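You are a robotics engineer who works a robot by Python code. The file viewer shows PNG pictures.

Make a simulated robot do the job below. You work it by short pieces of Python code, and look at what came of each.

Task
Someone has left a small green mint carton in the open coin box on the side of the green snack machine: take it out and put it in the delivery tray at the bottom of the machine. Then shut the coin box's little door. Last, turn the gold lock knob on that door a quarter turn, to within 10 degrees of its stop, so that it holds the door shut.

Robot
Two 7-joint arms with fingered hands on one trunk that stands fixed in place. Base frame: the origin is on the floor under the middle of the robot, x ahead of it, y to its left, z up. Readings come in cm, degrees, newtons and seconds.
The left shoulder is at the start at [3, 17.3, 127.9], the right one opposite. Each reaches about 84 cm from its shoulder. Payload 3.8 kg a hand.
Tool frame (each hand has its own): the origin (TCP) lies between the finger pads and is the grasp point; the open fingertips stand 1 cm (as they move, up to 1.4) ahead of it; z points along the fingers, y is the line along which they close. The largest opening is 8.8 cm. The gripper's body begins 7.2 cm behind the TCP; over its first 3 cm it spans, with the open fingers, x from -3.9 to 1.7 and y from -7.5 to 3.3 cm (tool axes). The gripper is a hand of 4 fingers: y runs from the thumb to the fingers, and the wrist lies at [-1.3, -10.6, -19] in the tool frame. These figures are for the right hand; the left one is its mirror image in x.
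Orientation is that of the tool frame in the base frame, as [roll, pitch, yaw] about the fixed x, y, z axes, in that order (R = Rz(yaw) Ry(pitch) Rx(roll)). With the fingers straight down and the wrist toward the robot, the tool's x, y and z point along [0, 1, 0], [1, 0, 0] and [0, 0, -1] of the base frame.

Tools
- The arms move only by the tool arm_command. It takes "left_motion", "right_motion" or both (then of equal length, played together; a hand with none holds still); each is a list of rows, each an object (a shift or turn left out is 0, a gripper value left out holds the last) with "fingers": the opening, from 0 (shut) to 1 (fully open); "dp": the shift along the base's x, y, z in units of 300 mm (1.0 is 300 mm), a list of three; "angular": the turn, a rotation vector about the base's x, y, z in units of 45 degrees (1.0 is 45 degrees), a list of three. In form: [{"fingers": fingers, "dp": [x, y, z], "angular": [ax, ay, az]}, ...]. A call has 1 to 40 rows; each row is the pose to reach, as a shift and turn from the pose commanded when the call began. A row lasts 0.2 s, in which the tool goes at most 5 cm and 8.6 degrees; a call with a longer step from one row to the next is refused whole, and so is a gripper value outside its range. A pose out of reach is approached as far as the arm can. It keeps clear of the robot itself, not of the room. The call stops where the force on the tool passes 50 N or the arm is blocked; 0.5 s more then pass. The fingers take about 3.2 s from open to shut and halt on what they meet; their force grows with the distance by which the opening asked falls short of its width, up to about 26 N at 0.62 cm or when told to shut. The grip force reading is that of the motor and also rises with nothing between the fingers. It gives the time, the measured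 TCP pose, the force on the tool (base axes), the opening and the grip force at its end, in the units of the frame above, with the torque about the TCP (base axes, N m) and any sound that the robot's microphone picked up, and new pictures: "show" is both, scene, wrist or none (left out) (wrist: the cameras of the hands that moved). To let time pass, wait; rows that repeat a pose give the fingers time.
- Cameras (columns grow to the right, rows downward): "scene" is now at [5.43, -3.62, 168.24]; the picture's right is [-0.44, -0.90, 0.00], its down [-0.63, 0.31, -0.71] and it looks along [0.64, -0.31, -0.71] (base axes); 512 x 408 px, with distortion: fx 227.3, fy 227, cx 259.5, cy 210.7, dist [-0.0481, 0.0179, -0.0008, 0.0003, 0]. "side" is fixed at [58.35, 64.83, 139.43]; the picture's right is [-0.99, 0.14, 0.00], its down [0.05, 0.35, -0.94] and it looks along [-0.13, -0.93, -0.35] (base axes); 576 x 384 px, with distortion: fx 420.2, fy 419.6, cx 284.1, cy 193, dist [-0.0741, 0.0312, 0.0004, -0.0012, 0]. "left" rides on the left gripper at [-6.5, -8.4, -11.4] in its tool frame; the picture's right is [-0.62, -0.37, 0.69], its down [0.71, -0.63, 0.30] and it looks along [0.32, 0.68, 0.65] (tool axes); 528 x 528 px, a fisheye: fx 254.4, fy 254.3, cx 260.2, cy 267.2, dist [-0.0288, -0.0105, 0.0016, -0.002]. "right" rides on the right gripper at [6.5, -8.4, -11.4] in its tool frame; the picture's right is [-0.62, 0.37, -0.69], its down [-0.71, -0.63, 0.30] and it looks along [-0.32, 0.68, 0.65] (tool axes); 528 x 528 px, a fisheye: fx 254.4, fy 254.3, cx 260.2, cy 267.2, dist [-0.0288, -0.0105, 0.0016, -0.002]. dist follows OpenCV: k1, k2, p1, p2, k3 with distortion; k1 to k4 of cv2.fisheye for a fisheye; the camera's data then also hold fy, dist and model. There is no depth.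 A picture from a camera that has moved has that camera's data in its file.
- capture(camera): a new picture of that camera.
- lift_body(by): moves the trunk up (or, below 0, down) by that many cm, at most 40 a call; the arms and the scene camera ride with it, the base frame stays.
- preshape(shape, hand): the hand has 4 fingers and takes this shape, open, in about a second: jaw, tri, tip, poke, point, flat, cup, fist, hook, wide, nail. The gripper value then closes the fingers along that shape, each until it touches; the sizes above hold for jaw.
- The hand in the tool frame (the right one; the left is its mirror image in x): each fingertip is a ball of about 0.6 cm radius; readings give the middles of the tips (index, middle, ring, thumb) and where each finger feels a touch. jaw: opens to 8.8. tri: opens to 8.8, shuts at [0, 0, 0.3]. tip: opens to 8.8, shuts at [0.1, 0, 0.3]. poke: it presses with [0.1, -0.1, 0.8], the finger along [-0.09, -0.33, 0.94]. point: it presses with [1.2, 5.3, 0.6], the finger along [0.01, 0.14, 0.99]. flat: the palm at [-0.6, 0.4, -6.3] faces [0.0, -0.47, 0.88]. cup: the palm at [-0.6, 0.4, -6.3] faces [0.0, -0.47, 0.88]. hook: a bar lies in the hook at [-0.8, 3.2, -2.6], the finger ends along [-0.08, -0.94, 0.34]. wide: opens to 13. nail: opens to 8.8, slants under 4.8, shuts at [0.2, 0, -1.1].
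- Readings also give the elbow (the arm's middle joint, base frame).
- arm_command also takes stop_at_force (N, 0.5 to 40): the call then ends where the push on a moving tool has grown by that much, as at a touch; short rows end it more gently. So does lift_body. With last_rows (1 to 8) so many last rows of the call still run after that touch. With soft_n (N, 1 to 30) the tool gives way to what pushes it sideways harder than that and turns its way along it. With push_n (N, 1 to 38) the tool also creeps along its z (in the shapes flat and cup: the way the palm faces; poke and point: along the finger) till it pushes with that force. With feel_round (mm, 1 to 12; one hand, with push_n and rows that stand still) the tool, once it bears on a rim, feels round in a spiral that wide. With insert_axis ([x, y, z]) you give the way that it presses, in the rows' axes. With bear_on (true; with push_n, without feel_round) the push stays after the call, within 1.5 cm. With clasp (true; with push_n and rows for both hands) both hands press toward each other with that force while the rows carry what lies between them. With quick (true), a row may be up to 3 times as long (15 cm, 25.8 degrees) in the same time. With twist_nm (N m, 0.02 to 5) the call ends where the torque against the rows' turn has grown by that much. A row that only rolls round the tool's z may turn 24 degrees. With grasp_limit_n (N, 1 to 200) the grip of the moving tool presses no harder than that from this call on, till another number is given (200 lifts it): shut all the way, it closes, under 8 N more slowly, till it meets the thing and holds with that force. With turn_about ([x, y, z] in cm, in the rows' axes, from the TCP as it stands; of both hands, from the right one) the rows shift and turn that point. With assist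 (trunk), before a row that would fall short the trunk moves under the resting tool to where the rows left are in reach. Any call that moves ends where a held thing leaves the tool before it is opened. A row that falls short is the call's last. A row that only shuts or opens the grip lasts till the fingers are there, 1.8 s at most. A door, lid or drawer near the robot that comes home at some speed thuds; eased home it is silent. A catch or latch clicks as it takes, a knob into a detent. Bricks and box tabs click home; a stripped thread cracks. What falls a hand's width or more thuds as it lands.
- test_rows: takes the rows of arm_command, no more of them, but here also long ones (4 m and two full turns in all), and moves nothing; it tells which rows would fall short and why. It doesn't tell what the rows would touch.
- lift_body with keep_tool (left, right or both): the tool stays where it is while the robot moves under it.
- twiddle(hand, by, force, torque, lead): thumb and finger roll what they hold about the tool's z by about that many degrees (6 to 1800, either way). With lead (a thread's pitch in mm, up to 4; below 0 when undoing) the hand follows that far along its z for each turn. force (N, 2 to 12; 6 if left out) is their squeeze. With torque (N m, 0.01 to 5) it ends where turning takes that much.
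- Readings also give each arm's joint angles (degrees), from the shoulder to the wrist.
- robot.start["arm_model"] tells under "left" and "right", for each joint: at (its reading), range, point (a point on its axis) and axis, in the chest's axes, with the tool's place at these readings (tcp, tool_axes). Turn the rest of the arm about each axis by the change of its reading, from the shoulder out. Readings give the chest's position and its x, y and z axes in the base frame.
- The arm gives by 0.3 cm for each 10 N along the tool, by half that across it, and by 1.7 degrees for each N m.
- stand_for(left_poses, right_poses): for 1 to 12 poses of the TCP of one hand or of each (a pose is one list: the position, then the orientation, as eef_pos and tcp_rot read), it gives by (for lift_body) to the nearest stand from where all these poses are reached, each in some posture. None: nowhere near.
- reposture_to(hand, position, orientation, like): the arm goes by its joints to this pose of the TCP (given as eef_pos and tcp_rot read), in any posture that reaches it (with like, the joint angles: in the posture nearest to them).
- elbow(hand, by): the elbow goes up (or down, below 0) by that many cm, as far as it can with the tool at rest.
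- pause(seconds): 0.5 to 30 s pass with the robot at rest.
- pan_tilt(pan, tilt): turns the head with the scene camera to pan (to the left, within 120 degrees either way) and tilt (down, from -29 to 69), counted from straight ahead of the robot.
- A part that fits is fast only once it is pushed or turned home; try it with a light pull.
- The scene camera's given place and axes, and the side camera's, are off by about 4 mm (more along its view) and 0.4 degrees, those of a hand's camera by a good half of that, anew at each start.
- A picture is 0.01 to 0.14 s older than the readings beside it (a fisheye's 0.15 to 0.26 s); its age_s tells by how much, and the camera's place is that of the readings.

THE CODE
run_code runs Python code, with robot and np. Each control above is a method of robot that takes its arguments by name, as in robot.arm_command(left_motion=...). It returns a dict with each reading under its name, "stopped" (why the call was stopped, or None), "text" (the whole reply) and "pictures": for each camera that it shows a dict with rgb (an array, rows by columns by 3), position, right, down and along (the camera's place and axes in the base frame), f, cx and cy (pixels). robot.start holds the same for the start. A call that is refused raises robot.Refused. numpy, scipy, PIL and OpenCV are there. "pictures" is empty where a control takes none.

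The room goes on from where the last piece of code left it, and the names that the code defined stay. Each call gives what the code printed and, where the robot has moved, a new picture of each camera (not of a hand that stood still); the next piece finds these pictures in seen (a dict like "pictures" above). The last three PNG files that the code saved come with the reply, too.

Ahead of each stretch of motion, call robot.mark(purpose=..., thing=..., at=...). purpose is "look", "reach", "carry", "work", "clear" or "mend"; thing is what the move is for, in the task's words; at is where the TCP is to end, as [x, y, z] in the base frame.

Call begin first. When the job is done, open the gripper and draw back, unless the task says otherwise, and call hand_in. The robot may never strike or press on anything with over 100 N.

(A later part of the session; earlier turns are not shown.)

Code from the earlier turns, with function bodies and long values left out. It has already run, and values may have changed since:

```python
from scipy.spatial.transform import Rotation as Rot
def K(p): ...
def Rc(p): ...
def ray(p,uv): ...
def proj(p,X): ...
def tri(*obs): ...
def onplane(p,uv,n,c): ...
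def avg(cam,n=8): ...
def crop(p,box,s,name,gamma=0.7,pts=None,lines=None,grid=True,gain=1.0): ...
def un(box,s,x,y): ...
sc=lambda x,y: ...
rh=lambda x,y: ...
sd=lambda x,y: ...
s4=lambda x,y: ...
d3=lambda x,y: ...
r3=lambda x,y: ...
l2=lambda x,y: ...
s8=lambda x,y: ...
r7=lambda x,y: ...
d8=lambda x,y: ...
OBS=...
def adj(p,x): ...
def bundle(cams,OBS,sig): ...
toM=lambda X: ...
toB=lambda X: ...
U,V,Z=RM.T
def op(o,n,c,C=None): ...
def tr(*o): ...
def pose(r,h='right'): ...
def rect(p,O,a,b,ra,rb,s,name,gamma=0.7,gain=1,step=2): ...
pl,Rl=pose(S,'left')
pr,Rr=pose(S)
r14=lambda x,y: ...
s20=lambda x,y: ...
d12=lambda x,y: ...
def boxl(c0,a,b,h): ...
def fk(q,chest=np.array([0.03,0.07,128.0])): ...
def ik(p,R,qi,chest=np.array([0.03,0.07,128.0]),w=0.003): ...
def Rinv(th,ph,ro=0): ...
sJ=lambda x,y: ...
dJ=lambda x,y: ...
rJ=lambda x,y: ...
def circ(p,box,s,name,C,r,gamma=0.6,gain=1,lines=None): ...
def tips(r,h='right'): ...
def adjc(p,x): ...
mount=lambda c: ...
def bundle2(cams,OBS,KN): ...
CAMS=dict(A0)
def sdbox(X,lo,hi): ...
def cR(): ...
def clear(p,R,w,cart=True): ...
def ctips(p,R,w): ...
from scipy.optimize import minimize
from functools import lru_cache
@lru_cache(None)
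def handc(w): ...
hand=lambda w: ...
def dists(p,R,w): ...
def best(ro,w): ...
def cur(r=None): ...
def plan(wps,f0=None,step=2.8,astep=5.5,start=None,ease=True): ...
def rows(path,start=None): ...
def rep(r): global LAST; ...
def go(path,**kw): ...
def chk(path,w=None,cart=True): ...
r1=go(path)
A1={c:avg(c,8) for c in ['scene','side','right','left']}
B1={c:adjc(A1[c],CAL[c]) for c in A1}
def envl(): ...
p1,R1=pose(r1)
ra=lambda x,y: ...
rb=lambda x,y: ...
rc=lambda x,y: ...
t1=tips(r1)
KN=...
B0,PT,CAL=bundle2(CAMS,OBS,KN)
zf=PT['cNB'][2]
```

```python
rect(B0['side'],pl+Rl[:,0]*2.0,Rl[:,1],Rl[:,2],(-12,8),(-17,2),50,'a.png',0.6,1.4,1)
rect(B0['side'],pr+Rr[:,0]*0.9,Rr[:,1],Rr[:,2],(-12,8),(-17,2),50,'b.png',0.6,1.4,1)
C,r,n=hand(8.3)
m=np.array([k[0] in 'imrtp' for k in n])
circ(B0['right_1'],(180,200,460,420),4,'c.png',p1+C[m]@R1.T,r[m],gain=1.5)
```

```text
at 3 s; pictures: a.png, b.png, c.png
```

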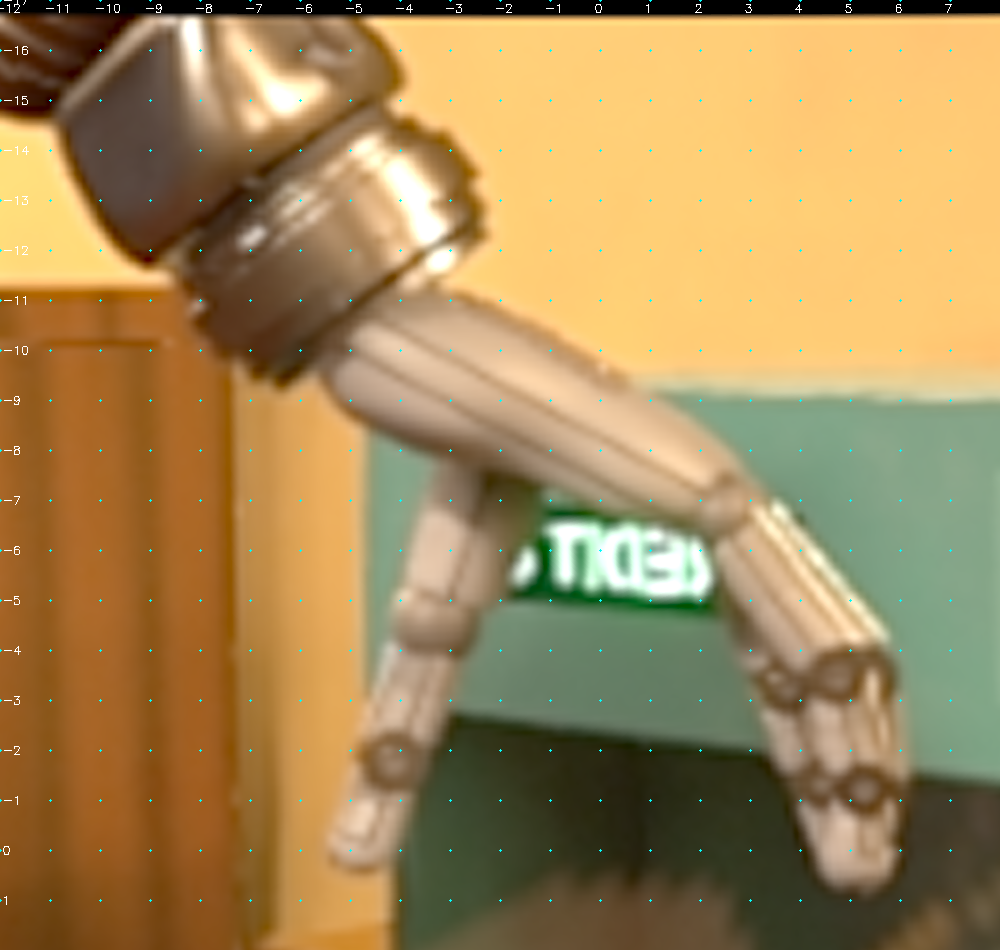

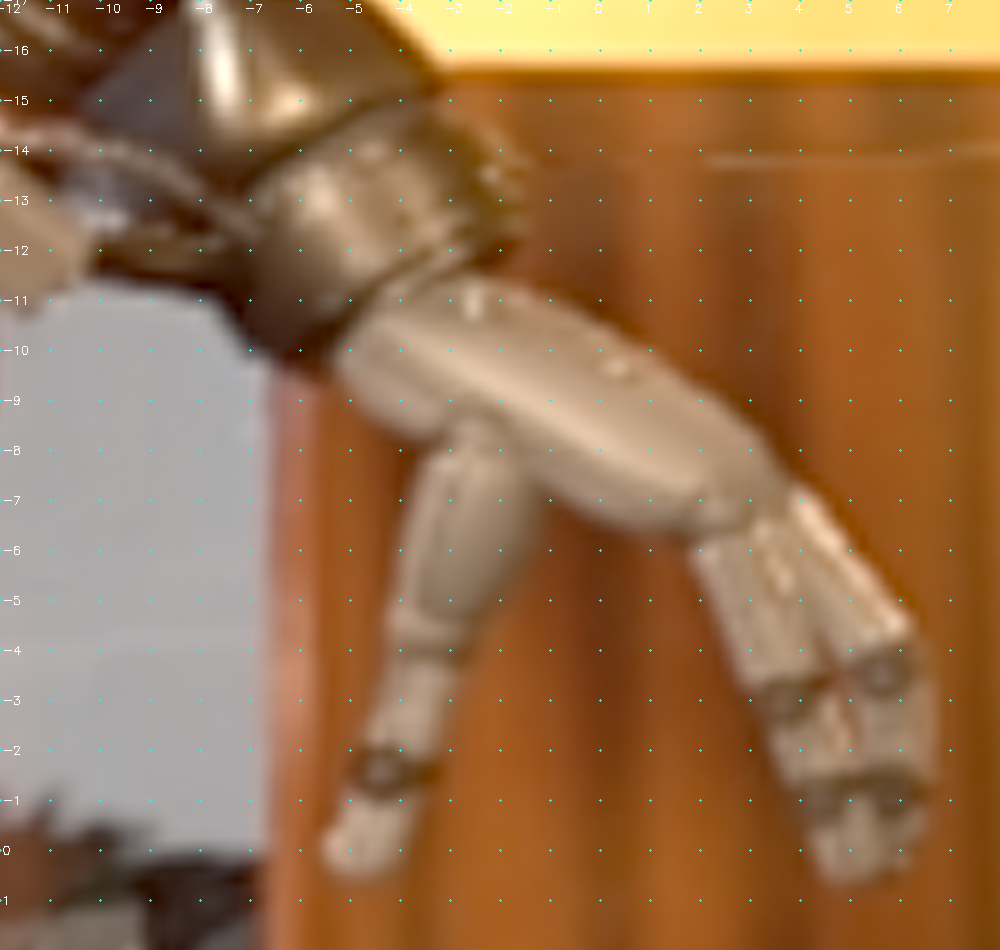

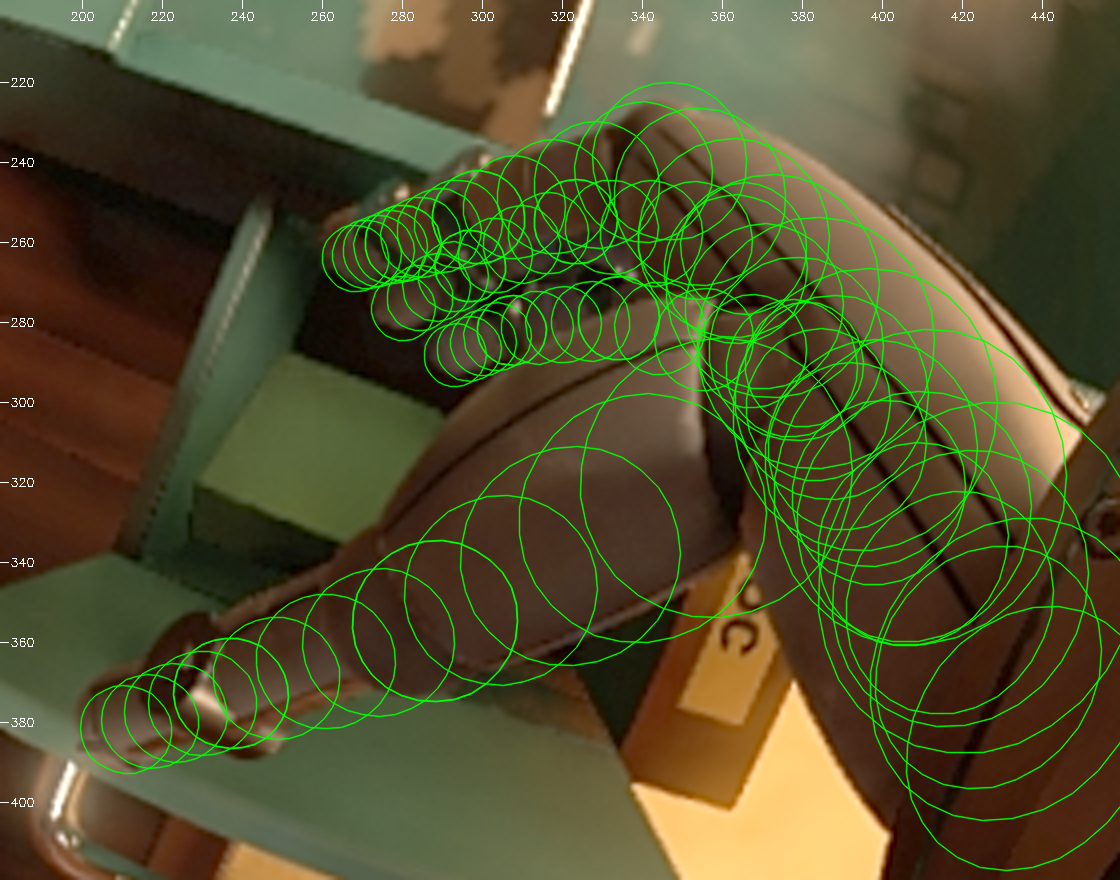

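```python
@lru_cache(None)
def hand2(w,shape):
    ch={'i':([[1.1,2.4,-6.6],[.85,3.6,-3],[.65,4.35,-1.1],[.5,4.85,.2]],[.72,.62,.6,.58]),
        'm':([[-1,2.65,-6.8],[-.95,5.3,-3.4],[-.93,5.5,-1.1],[-.92,5,.24]],[.72,.65,.62,.58]),
        'r':([[-3,2.4,-6.9],[-2.7,4.7,-3.5],[-2.45,5.2,-1.25],[-2.31,5.03,0]],[.7,.62,.6,.58]),
        't':([[1,-2.2,-7.5],[.6,-3.4,-4.5],[.3,-4.3,-1.7],[.05,-5.05,.12]],[1.0,.8,.65,.6])}
    C=[];r=[];n=[]
    def seg(a,b,ra,rb,k,m=6):
        t=np.linspace(0,1,m);C.extend(np.outer(1-t,a)+np.outer(t,b));r.extend(ra*(1-t)+rb*t);n.extend([k]*m)
    for k,(P,rr) in ch.items():
        P=np.array(P,float);d=P[-1]-P[0];L=np.hypot(d[1],d[2])
        if (shape=='tip' and k in 'mr') or (shape=='tri' and k=='r'):
            x=P[0,0];P=np.array([P[0],[x,2.4,-2.8],[x,.2,-3],[x,-.3,-4.3]])
        else:
            yt=P[-1,1]+(-1 if k=='t' else 1)*(w-8.8)/2
            a=np.arcsin((yt-P[0,1])/L)-np.arctan2(d[1],d[2])
            P=P[0]+(P-P[0])@Rot.from_rotvec([-a,0,0]).as_matrix().T
        for i in range(3): seg(P[i],P[i+1],rr[i],rr[i+1],k+str(i))
    for x0,x1 in [(1,0.3),(-1,-1.2),(-2.9,-2.6)]:
        seg([x0,2.3,-6.9],[(x0+x1)/2,-.8,-8.7],.72,1.15,'palm',5);seg([(x0+x1)/2,-.8,-8.7],[x1,-4,-10],1.15,1.2,'palm',5)
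    ax=np.array([0,-.6,-.8]);e2=np.array([0,.8,-.6]);c0=np.array([-1.3,-4.4,-10.8])
    for s_,rad in [(0.2,2.75),(1.4,2.9),(2.8,2.8),(4,3.2),(5.5,3.2),(7,3)]:
        for t in np.arange(20)*np.pi/10: C.append(c0+ax*s_+(rad-.3)*(np.cos(t)*e2+np.sin(t)*np.array([1,0,0])));r.append(.3);n.append('fl')
    seg([-1.3,-10.6,-19],[-1.3,-10.6,-19],4.5,4.5,'wr',1)
    seg([7,-9.2,-12.2],[2,-6,-12.5],1.6,.6,'cam',4)
    return np.array(C),np.array(r),np.array(n)
SH='jaw'
hand=lambda w:hand2(round(float(w),4),SH)
ENV={'left':([68.7,6.55,98],[80,8,113]),'right':([68.7,-4.45,98],[80,-3.65,113]),'floor':([68.7,-4.45,98],[80,8,98.8]),'roof':([68.7,-4.5,112.9],[80,8,116.9]),
'back':([79.05,-4.5,98],[80,8,113]),'door':([56.4,-4.6,98],[68.7,-3.82,112.9]),'mach':([63.2,7.9,76],[87,62,137])}
CART=dict(c=np.array([71.97,-1.46,98.8]),a=45.5,L=6.8,T=3.0,H=9.0)
def ctips(p,R,w):
    C,r,n=hand(w);T=np.array([C[n==k][-1] for k in ['i2','m2','r2','t2']]);return (p+T@R.T-CART['c'])@cR()
def solve(extra,x0,tag):
    def un_(x): return x[3:6],Rinv(*(x[:3]*10)),x[6]
    def cons(x):
        p,R,w=un_(x);C,r,n=hand(w);X=p+C@R.T
        D=[sdbox(X,lo,hi)-r for lo,hi in ENV.values()]+[sdbox((X-CART['c'])@cR(),[0,-CART['T'],0],[CART['L'],0,CART['H']])-r]
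        D=np.array(D); g=np.array([D[:,n==k].min(1) for k in np.unique(n)]).ravel()
        return np.r_[g-x[7],extra(p,R,w)]
    bs=None
    for dz,ph in [(0,4),(2,3),(-1,4.8)]:
        x=np.array(x0,float);x[5]+=dz;x[1]=ph
        s=minimize(lambda x:-x[7],x,constraints={'type':'ineq','fun':cons},method='SLSQP',bounds=[(1,5.5),(0,6),(-2,2),(70,78),(-3,4),(100,107),(5,8.8),(-2,2)],options={'eps':2e-3,'maxiter':60})
        if cons(s.x).min()>-.02 and (bs is None or s.x[7]>bs[7]): bs=s.x
    p,R,w=un_(bs);print(SH,tag,bs,{k:v for k,v in clear(p,R,w).items() if v[0]<bs[7]+.3});print('     tips L,d,h',ctips(p,R,w).T.ravel());return bs
def ex_grasp(p,R,w):
    T=ctips(p,R,w);j=1 if SH=='jaw' else 0
    return [-T[j,1]-.6,-T[3,1]-.6,T[0,0]-CART['L'],-T[3,0],1.6-abs(T[j,1]-T[3,1]),8-T[0,2],8-T[3,2]]
def ex_pass(du):
    def f(p,R,w):
        T=ctips(p,R,w)@cR().T+CART['c'];j={'jaw':2,'tri':1,'tip':0}[SH]
        return [T[j,0]-76.74-du,T[j,1]-3.2]
    return f
for SH in ('jaw','tri','tip'):
    solve(ex_grasp,[3.8,4,0,75,.2,102,7.2,0],'grasp')
    solve(ex_pass(0),[3,4,0,74,.5,102,7.4,0],'pass')
SH='jaw'
```

```text
jaw grasp [  3.61   4.3    0.35  74.46   0.68 103.24   7.37   0.11] {'left': (0.11, 'i0'), 'right': (0.11, 't2'), 'roof': (0.31, 'palm'), 'back': (0.11, 'r2'), 'door': (0.13, 'wr'), 'cart': (0.11, 'r1')}
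     tips L,d,h [ 7.39  7.62  7.7  -0.96  0.36 -0.6  -1.39 -1.13  4.05  5.08  6.24  3.91]
jaw pass [  3.85   5.55   0.33  73.73   1.04 102.11   8.48   0.24] {'left': (0.24, 'i0'), 'right': (0.24, 't2'), 'roof': (0.24, 'palm'), 'back': (0.24, 'r2'), 'door': (0.24, 'fl'), 'cart': (0.24, 'r1')}
     tips L,d,h [ 7.67  7.9   7.98 -1.82  1.25  0.08 -0.93 -0.07  3.09  3.88  4.86  2.85]
tri grasp [  4.23   3.09   2.    74.95   0.46 104.56   8.25   0.12] {'left': (0.12, 'palm'), 'right': (0.12, 't2'), 'back': (0.12, 'm2'), 'cart': (0.12, 't2')}
     tips L,d,h [ 7.95  7.71  1.46 -0.97 -0.6  -1.37  1.3  -1.11  6.78  7.96 10.15  3.98]
tri pass [  4.01   4.75   0.87  72.96   0.94 103.53   8.8    0.16] {'left': (0.16, 'i0'), 'right': (0.16, 't2'), 'roof': (0.16, 'palm'), 'door': (0.16, 'wr'), 'cart': (0.16, 'm2')}
     tips L,d,h [ 7.24  7.33  1.27 -2.55  1.59  0.52  1.58  0.55  4.99  5.93  9.83  3.85]
tip grasp [  3.97   2.34   2.    74.96   0.37 101.1    7.91  -0.02] {'left': (-0.02, 'palm'), 'right': (-0.02, 't2'), 'floor': (-0.02, 't2'), 'cart': (-0.02, 'i2')}
     tips L,d,h [ 7.73  1.92  1.36 -0.84 -0.6   2.59  1.74 -1.44  3.25  4.67  6.39  0.58]
tip pass [  4.75   4.49   2.    73.4    0.9  104.26   8.8    0.28] {'left': (0.28, 'i0'), 'roof': (0.28, 'palm'), 'door': (0.28, 'wr'), 'cart': (0.28, 'i2')}
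     tips L,d,h [ 7.42  1.25  0.69 -2.02  0.6   3.06  1.67  0.83  6.65  8.87 10.21  3.62]
at 3 s; pictures: none, as the robot has not moved
```

```python
def allD(p,R,w):
    C,r,n=hand(w);X=p+C@R.T
    D=np.array([sdbox(X,lo,hi)-r for lo,hi in ENV.values()]+[sdbox((X-CART['c'])@cR(),[0,-CART['T'],0],[CART['L'],0,CART['H']])-r])
    return np.array([D[:,n==k].min(1) for k in np.unique(n)]).ravel()
def traj(x0,dm=.7):
    # three key poses: entry (u=70.5), pass, grasp; one opening
    def keys(x): return x[:18].reshape(3,6),x[18]
    def cons(x):
        Kp,w=keys(x);g=[]
        for a,b,ts in [(0,1,(0,.33,.66)),(1,2,(0,.25,.5,.75,1))]:
            for t in ts:
                k=Kp[a]*(1-t)+Kp[b]*t;g.append(allD(k[3:],Rinv(*(k[:3]*10)),w))
        g=np.concatenate(g)
        T=ctips(Kp[2,3:],Rinv(*(Kp[2,:3]*10)),w)
        return g,np.array([-T[1,1]-dm,-T[3,1]-.7,T[0,0]-CART['L'],70.5-Kp[0,3]])
    x0=np.array(x0,float);act=cons(x0)[0]<1.3
    def c2(x):
        g,e=cons(x);return np.r_[g[act]-x[19],e]
    def obj(x):
        Kp,w=keys(x);return -x[19]+.03*np.sum(np.diff(Kp[:,:3],axis=0)**2)+.01*np.sum(np.diff(Kp[:,4:],axis=0)**2)
    s=minimize(obj,x0,constraints={'type':'ineq','fun':c2},method='SLSQP',bounds=[(a-1.2,a+1.2) for a in x0],options={'eps':2e-3,'maxiter':40})
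    Kp,w=keys(s.x);print(Kp,w,s.x[19],c2(s.x).min());print(ctips(Kp[2,3:],Rinv(*(Kp[2,:3]*10)),w))
    for k in Kp: print({a:b for a,b in clear(k[3:],Rinv(*(k[:3]*10)),w).items() if b[0]<.8})
    return Kp,w
KP,W=traj([3.8,4.6,.3,70.5,.9,102.6, 3.7,4.6,.3,73.6,.9,102.6, 3.65,4.4,.3,74.46,.68,102.6,7.7,0])
```

```text
[[  3.22   4.44   0.48  69.3    0.99 103.51]
 [  3.34   4.55   0.44  73.7    1.03 103.44]
 [  3.71   4.17   0.39  74.48   0.63 103.49]] 7.455469012025132 0.07459198602186962 -0.001420428829351117
[[ 7.42  0.24  4.34]
 [ 7.63 -0.7   5.39]
 [ 7.67 -1.47  6.57]
 [-1.03 -1.11  4.13]]
{'left': (0.08, 'm0'), 'door': (0.07, 'fl')}
{'left': (0.07, 'm0'), 'right': (0.34, 't2'), 'roof': (0.07, 'palm'), 'door': (0.07, 'wr'), 'cart': (0.11, 'r2')}
{'left': (0.07, 'palm'), 'right': (0.07, 't2'), 'roof': (0.21, 'palm'), 'back': (0.07, 'r2'), 'door': (0.26, 'wr'), 'cart': (0.07, 'r1')}
at 3 s; pictures: none, as the robot has not moved
```

```python
tgt=np.array([66.8,0.9,102.9])
path=plan([(tgt,Rinv(37,44,2),.85)],f0=.93,step=1.8)
chk(path)
r2=go(path)
A2={c:avg(c,8) for c in ['scene','side','right']}
B2={c:adjc(A2[c],CAL[c]) for c in A2}
def envl(): 
    L=boxl([68.7,-3.65,98.8],[10.35,0,0],[0,10.2,0],[0,0,14.1])
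    R=cR(); return L+boxl(CART['c'],R[:,0]*CART['L'],-R[:,1]*CART['T'],[0,0,CART['H']])
crop(B2['right'],(170,200,370,410),5,'a.png',0.5,gain=1.5)
crop(B2['right'],(170,200,370,410),5,'b.png',0.5,lines=envl(),gain=1.5)
crop(B2['side'],(240,90,400,220),7,'c.png',0.6)
```

```text
[ 57.95   1.29 103.06] door (1.18, 't2')
[ 59.34   1.23 103.04] door (0.66, 't2')
[ 61.05   1.16 103.01] door (0.62, 't2')
[ 62.87   1.07 102.97] door (0.58, 't2')
[ 64.58   1.   102.94] door (0.55, 't2')
[ 65.97   0.94 102.92] door (0.52, 't2')
[ 66.8   0.9 102.9] left (0.18, 'm0')
stopped None t 5.0 M [ 66.84   0.94 102.92] F [-0.85 -2.69  1.4 ] T [ 0.08 -0.05  0.03] w 7.28 0.1 q [63.7, 49.1, 38.2, 116.9, 17.2, -55.7, -110.3]
   right_tcp_rot: [176.8, 46.0, 95.6]
   right_fingertips: [[0.48, 4.36, 0.27], [-0.92, 4.14, 0.37], [-2.3, 4.36, 0.0], [0.01, -4.43, 0.17]]
   right_touch: [-, [-0.59, 5.77, -3.59], -, -]
   right_elbow: [16.61, -45.0, 138.09]
   right joints allow a turn about the tool's z of: [360.0, -40.0]
   chest position: [-0.01, 0.02, 128.01]
at 5 s; pictures: scene, right, side, a.png, b.png, c.png
```

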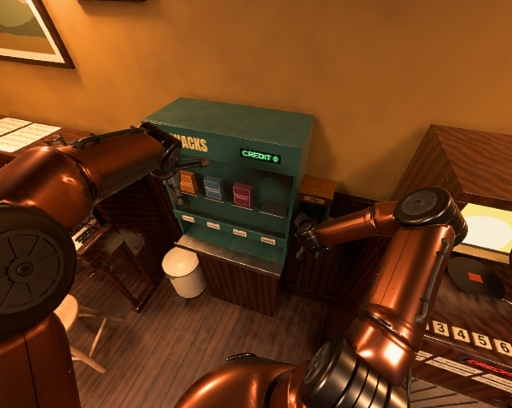

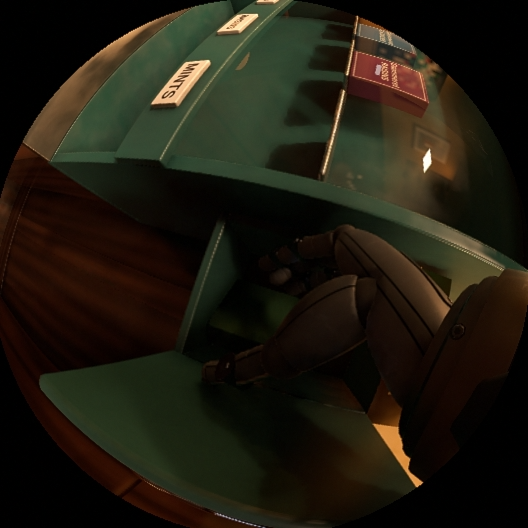

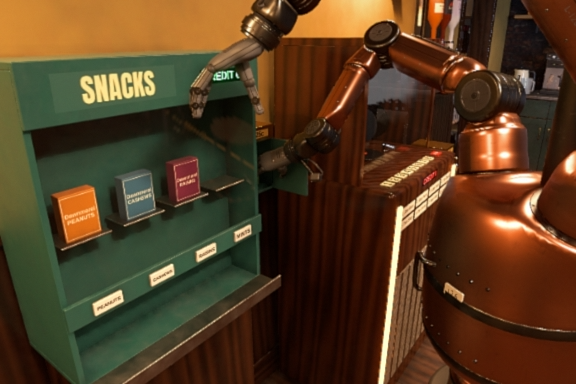

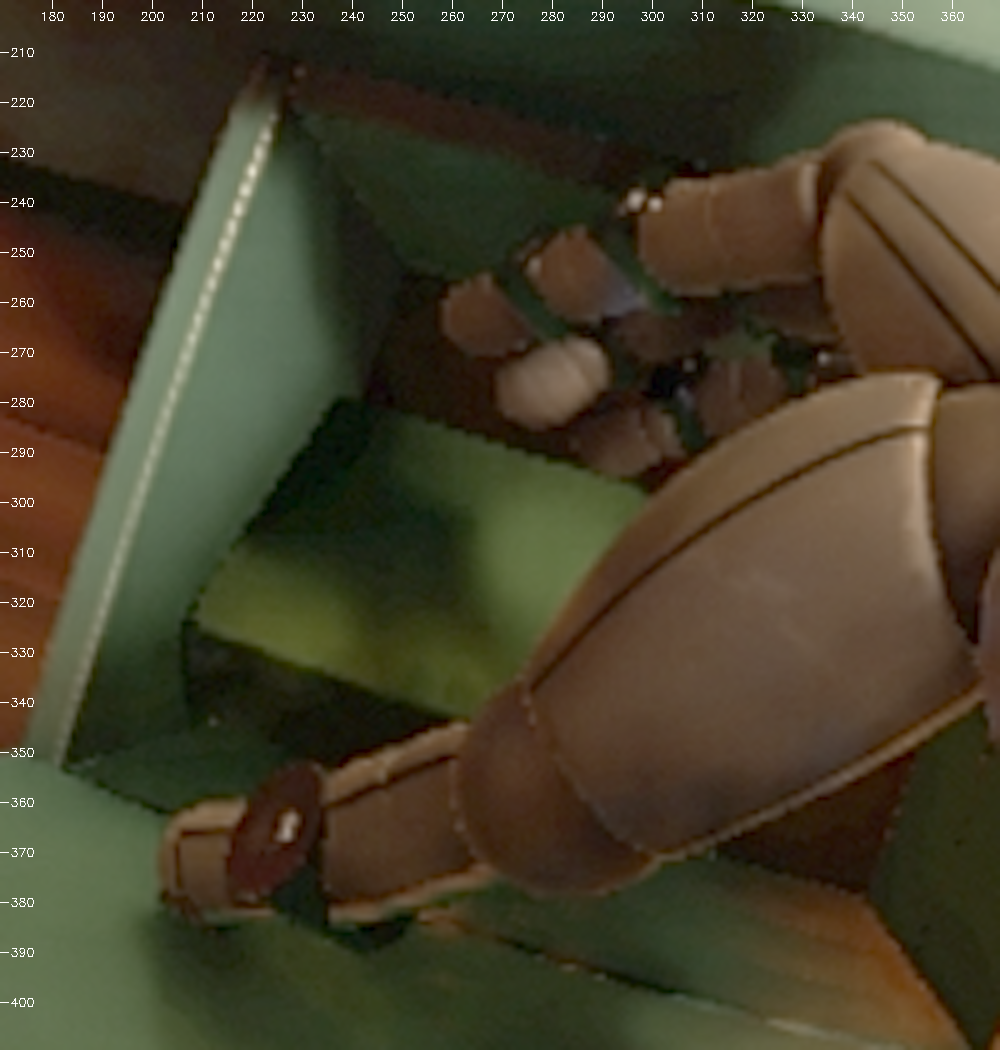

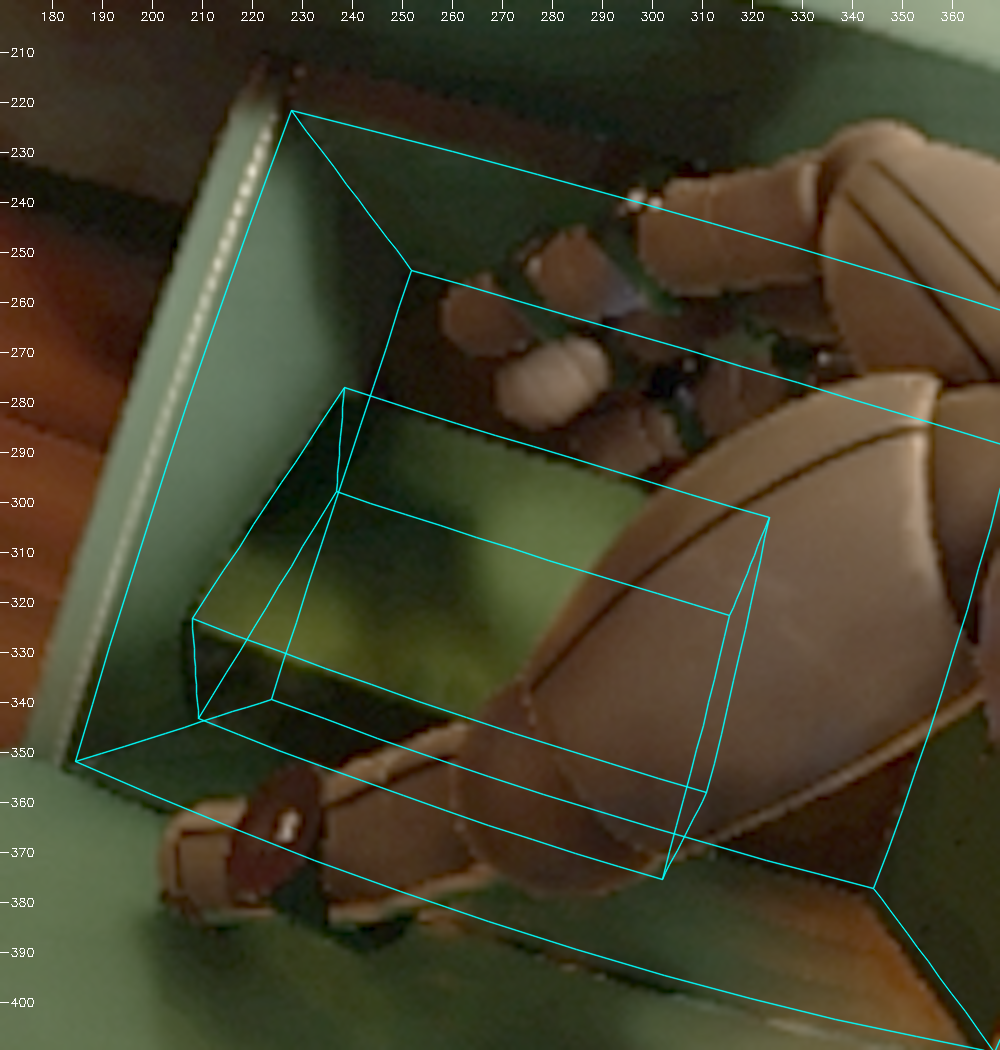

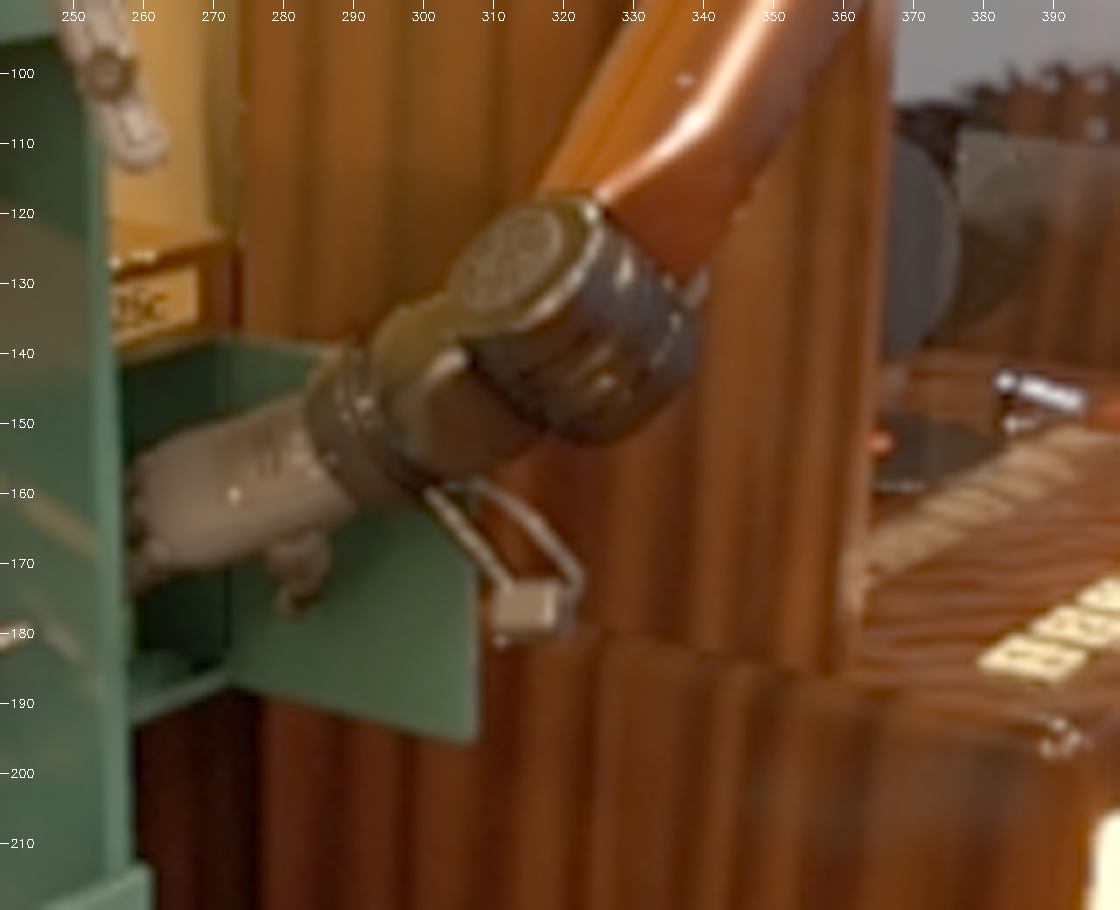

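```python
p,R=cur(); print('touch',p+R@[-0.59,5.77,-3.59]); print(toM(tips(r2)))
CAMS['right_2']=A2['right']
rd=lambda x,y:('right_2',un((170,200),5,x,y))
OBS['cNB'].append(rd(186,622));OBS['cFB'].append(rd(340,396))
OBS['cRB']=[ra(296,838),rd(190,735)]
OBS['floorFR']=[ra(205,875),rd(64,768)]
OBS['backL']=[ra(562,310),rd(402,268)]
OBS['backTR']=[rb(768,305),rd(866,893)]
OBS['lab4'].append(('right_2',(181,83)));OBS['sh4R'].append(('right_2',(321.5,179)));OBS['stripTR'].append(('right_2',(161,160)))
t2=tips(r2)
KN+=[('right_2',t2[0],(266,262.5),1.5),('right_2',t2[1],(277,277),1.5),('right_2',t2[2],(292,287),1.5),('right_2',t2[3],(211.5,373),2.5)]
B0,PT,CAL=bundle2(CAMS,OBS,KN)
for k in ['cNB','cFB','cRB','cNT','floorFR','backL','backTR','boxFL','doorBF','doorTF','goldFR','trayBR','lipR']: print(k,toM(PT[k]),tri(*[(B0[c],uv) for c,uv in OBS[k]])[1])
print('left wall inner edge',op(rd(290,108),U,68.7),op(rd(560,178),U,68.7))
print(clear(p,R,7.65))
```

```text
touch [ 68.52   6.76 106.06]
[[ 69.37   4.52 102.56]
 [ 70.05   3.68 103.49]
 [ 70.71   3.4  104.74]
 [ 64.27  -2.66 102.62]]
scene [ 0.23 -0.21 -0.25] [-0.34  0.57 -0.06]
side [0.09 0.15 0.17] [ 0.16 -0.15  0.31]
right [-0.25  0.11 -0.13] [-0.13  0.16 -0.04]
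left [ 0.34  0.09 -0.23] [-0.02 -0.08 -0.08]
rms 0.8710068582715812
cNB [71.94 -1.56 98.76] [0.11, 0.13, 0.14, 0.09, 0.08]
cFB [76.74  3.22 98.85] [0.01, 0.05, 0.14, 0.1]
cRB [72.75 -3.59 99.15] [0.12, 0.12]
cNT [ 71.91  -1.67 107.74] [0.11, 0.22, 0.17]
floorFR [67.14 -3.35 99.29] [0.05, 0.05]
backL [77.75  6.31 98.96] [0.05, 0.05]
backTR [ 78.01  -3.63 112.6 ] [0.03, 0.03]
boxFL [68.66  6.91 98.5 ] [0.05, 0.2, 0.16]
doorBF [56.48 -3.83 98.03] [0.12, 0.08, 0.1, 0.06]
doorTF [ 56.5   -3.88 112.91] [0.01, 0.02, 0.02]
goldFR [ 68.72  -4.53 117.  ] [0.08, 0.19, 0.17]
trayBR [64.14  8.01 75.95] [0.25, 0.16, 0.15, 0.17, 0.05]
lipR [56.75  8.03 78.3 ] [0.17, 0.07, 0.19, 0.1, 0.15]
left wall inner edge [68.7   6.59 98.79] [ 68.7    6.6  103.01]
{'left': (0.09, 'm0'), 'right': (3.89, 't2'), 'floor': (3.08, 'i2'), 'roof': (3.41, 'r0'), 'back': (7.59, 'r2'), 'door': (0.49, 't2'), 'mach': (1.12, 'palm'), 'cart': (3.6, 'r2')}
at 5 s; pictures: none, as the robot has not moved
```

```python
@lru_cache(None)
def hand3(w):
    ch={'i':([[1.1,2.4,-6.6],[.85,3.7,-3],[.65,4.35,-1.1],[.5,4.9,.2]],[.78,.68,.62,.58]),
        'm':([[-1,2.65,-6.8],[-.95,5.5,-3.45],[-.93,5.55,-1.1],[-.92,5.02,.27]],[.78,.73,.63,.58]),
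        'r':([[-3,2.4,-6.9],[-2.7,4.8,-3.5],[-2.45,5.25,-1.25],[-2.31,4.98,-.05]],[.76,.68,.62,.58]),
        't':([[1,-2.2,-7.5],[.6,-3.4,-4.5],[.3,-4.3,-1.7],[.03,-5.04,.1]],[1.0,.8,.68,.6])}
    C,r,n=[list(a) for a in hand2(8.8,'jaw')];C=np.array(C);r=np.array(r);n=np.array(n);t=np.linspace(0,1,6)
    for k,(P,rr) in ch.items():
        P=np.array(P,float);d=P[-1]-P[0];L=np.hypot(d[1],d[2])
        yt=P[-1,1]+(-1 if k=='t' else 1)*(w-8.8)/2
        a=np.arcsin((yt-P[0,1])/L)-np.arctan2(d[1],d[2])
        P=P[0]+(P-P[0])@Rot.from_rotvec([-a,0,0]).as_matrix().T
        for i in range(3):
            C[n==k+str(i)]=np.outer(1-t,P[i])+np.outer(t,P[i+1]);r[n==k+str(i)]=rr[i]*(1-t)+rr[i+1]*t
    return C,r,n
hand=lambda w:hand3(round(float(w),4))
ENV['left']=([68.7,6.62,98],[80,8,113])
CART=dict(c=np.array([71.95,-1.53,98.8]),a=45,L=6.8,T=2.95,H=9.0)
NM=np.unique(hand(8)[2]);EN=list(ENV)+['cart']
IDX=[np.where(hand(8)[2]==k)[0] for k in NM]
def allD(p,R,w):
    C,r,n=hand(w);X=p+C@R.T
    D=np.array([sdbox(X,lo,hi)-r for lo,hi in ENV.values()]+[sdbox((X-CART['c'])@cR(),[0,-CART['T'],0],[CART['L'],0,CART['H']])-r])
    G=np.array([D[:,i].min(1) for i in IDX])
    im=[list(NM).index(k) for k in ('m0','m1','m2')]
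    dl=G[im,0].min(); G[im,0]+=0.3
    return np.r_[G.ravel(),G[im[2],-1]+1.7*dl+.1]
def traj(x0,dm=.7):
    def cons(x):
        Kp=x[:21].reshape(3,7);g=[]
        for a,b,ts in [(0,1,(0,.33,.66)),(1,2,(0,.2,.4,.6,.8,1))]:
            for t in ts:
                k=Kp[a]*(1-t)+Kp[b]*t;g.append(allD(k[3:6],Rinv(*(k[:3]*10)),k[6]))
        T=ctips(Kp[2,3:6],Rinv(*(Kp[2,:3]*10)),Kp[2,6])
        return np.concatenate(g),np.array([-T[1,1]-dm,-T[3,1]-.7,T[0,0]-CART['L'],71-Kp[0,3]])
    x0=np.array(x0,float);act=cons(x0)[0]<1.3
    def c2(x):
        g,e=cons(x);return np.r_[g[act]-x[21],e]
    def obj(x):
        Kp=x[:21].reshape(3,7);return -x[21]+.02*np.sum(np.diff(Kp[:,:3],axis=0)**2)+.01*np.sum(np.diff(Kp[:,4:],axis=0)**2)
    s=minimize(obj,x0,constraints={'type':'ineq','fun':c2},method='SLSQP',bounds=[(a-1.2,min(a+1.2,8.8) if i%7==6 else a+1.2) for i,a in enumerate(x0)],options={'eps':2e-3,'maxiter':40})
    Kp=s.x[:21].reshape(3,7);print(Kp,s.x[21],c2(s.x).min());print(ctips(Kp[2,3:6],Rinv(*(Kp[2,:3]*10)),Kp[2,6]))
    for k in Kp: print({a:b for a,b in clear(k[3:6],Rinv(*(k[:3]*10)),k[6]).items() if b[0]<.8})
    return Kp
KP=traj([3.8,4.8,.3,71,.8,102.6,7.8, 3.7,4.8,.3,73.6,.9,102.6,8, 3.65,4.3,.3,74.46,.6,102.8,7.5,0])
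```

```text
[[  3.56   5.02   0.48  71.     1.05 102.96   8.49]
 [  3.48   4.78   0.43  74.3    1.01 102.96   8.16]
 [  3.8    4.36   0.33  74.43   0.59 102.96   7.36]] 0.11771883356446962 -3.738218373257329e-05
[[ 7.43  0.3   3.74]
 [ 7.62 -0.7   4.74]
 [ 7.6  -1.45  5.95]
 [-0.99 -1.    3.66]]
{'left': (-0.18, 'm0'), 'right': (0.25, 't2'), 'door': (0.18, 'fl')}
{'left': (-0.18, 'm0'), 'right': (0.13, 't2'), 'roof': (0.12, 'palm'), 'back': (0.14, 'r2'), 'door': (0.12, 'wr'), 'cart': (0.31, 't2')}
{'left': (0.12, 'i0'), 'right': (0.12, 't2'), 'roof': (0.49, 'palm'), 'back': (0.12, 'r2'), 'door': (0.33, 'wr'), 'cart': (0.12, 'i2')}
at 5 s; pictures: none, as the robot has not moved
```

```python
path=plan([([70,0.7,102.8],Rinv(37,48,3.5),.85),([73.7,0.87,102.8],Rinv(35.5,47.5,3.5),.89)],f0=.85,step=.8)
path=[(p,R,.85 if p[0]<71.6 else .895) for p,R,f in path]
for p,R,f in path: print(p,{a:b for a,b in clear(p,R,f*8.8+.15).items() if b[0]<.5})
robot.mark(purpose='reach',thing='small green mint carton',at=toB([74.45,0.6,102.9]).tolist())
r3=go(path,stop_at_force=8)
def touches(r):
    p,R=cur(r)
    for k,t in zip('imrt',r.get('right_touch') or []):
        try: print(k,p+R@np.array(t,float).reshape(3))
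        except Exception: pass
    print('tips',toM(tips(r)));print('tips on carton',(toM(tips(r))-CART['c'])@cR())
touches(r3)
A3={c:avg(c,8) for c in ['side','right']}
B3={c:adjc(A3[c],CAL[c]) for c in A3}
crop(B3['right'],(110,150,390,430),3.5,'a.png',0.5,gain=2)
crop(B3['right'],(110,150,390,430),3.5,'b.png',0.5,lines=envl(),gain=2)
crop(B3['side'],(240,90,400,220),7,'c.png',0.6)
```

```text
[ 67.16   0.9  102.9 ] {'left': (-0.05, 'm0'), 'door': (0.46, 't2')}
[ 67.67   0.84 102.87] {'left': (0.05, 'm0'), 'door': (0.41, 't2')}
[ 68.31   0.78 102.84] {'left': (0.16, 'm0'), 'door': (0.35, 't2')}
[ 69.05   0.73 102.81] {'left': (0.26, 'm0'), 'door': (0.3, 't2')}
[ 69.85   0.7  102.8 ] {'left': (0.3, 'm0'), 'door': (0.28, 't2')}
[ 70.68   0.7  102.8 ] {'left': (0.3, 'm0'), 'right': (0.29, 't2'), 'door': (0.27, 't2')}
[ 71.48   0.72 102.8 ] {'left': (0.27, 'm0'), 'right': (0.11, 't2'), 'door': (0.32, 't2'), 'cart': (0.18, 'r2')}
[ 72.23   0.75 102.8 ] {'left': (0.12, 'm0'), 'right': (-0.01, 't2'), 'door': (0.29, 'wr'), 'cart': (-0.23, 'r2')}
[ 72.87   0.79 102.8 ] {'left': (0.07, 'm0'), 'right': (0.01, 't2'), 'door': (0.23, 'wr'), 'cart': (-0.37, 'r2')}
[ 73.38   0.84 102.8 ] {'left': (0.01, 'm0'), 'right': (0.04, 't2'), 'roof': (0.47, 'palm'), 'door': (0.2, 'wr'), 'cart': (0.02, 'r2')}
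[ 73.7    0.87 102.8 ] {'left': (-0.03, 'm0'), 'right': (0.07, 't2'), 'roof': (0.4, 'palm'), 'door': (0.18, 'wr'), 'cart': (0.28, 'r2')}
stopped None t 8.2 M [ 73.5    1.03 102.86] F [-0.64 -2.33  0.  ] T [ 0.08 -0.03 -0.01] w 7.64 0.1 q [62.5, 51.4, 37.2, 100.8, 19.9, -38.9, -114.1]
   right_tcp_rot: [175.8, 42.4, 96.6]
   right_fingertips: [[0.49, 4.62, 0.27], [-0.97, 4.35, 0.33], [-2.33, 4.56, 0.0], [0.01, -4.63, 0.19]]
   right_touch: [-, [-0.58, 5.75, -3.59], -, -]
   right_elbow: [17.29, -44.98, 137.09]
   right joints allow a turn about the tool's z of: [360.0, -30.0]
   chest position: [0.04, -0.06, 127.95]
m [ 75.12   6.72 106.21]
tips [[ 76.06   4.91 102.58]
 [ 76.78   3.99 103.51]
 [ 77.5    3.66 104.68]
 [ 70.92  -2.8  102.46]]
tips on carton [[ 7.46  1.65  3.78]
 [ 7.32  0.49  4.71]
 [ 7.6  -0.25  5.88]
 [-1.63 -0.17  3.66]]
at 8 s; pictures: scene, right, side, a.png, b.png, c.png
```

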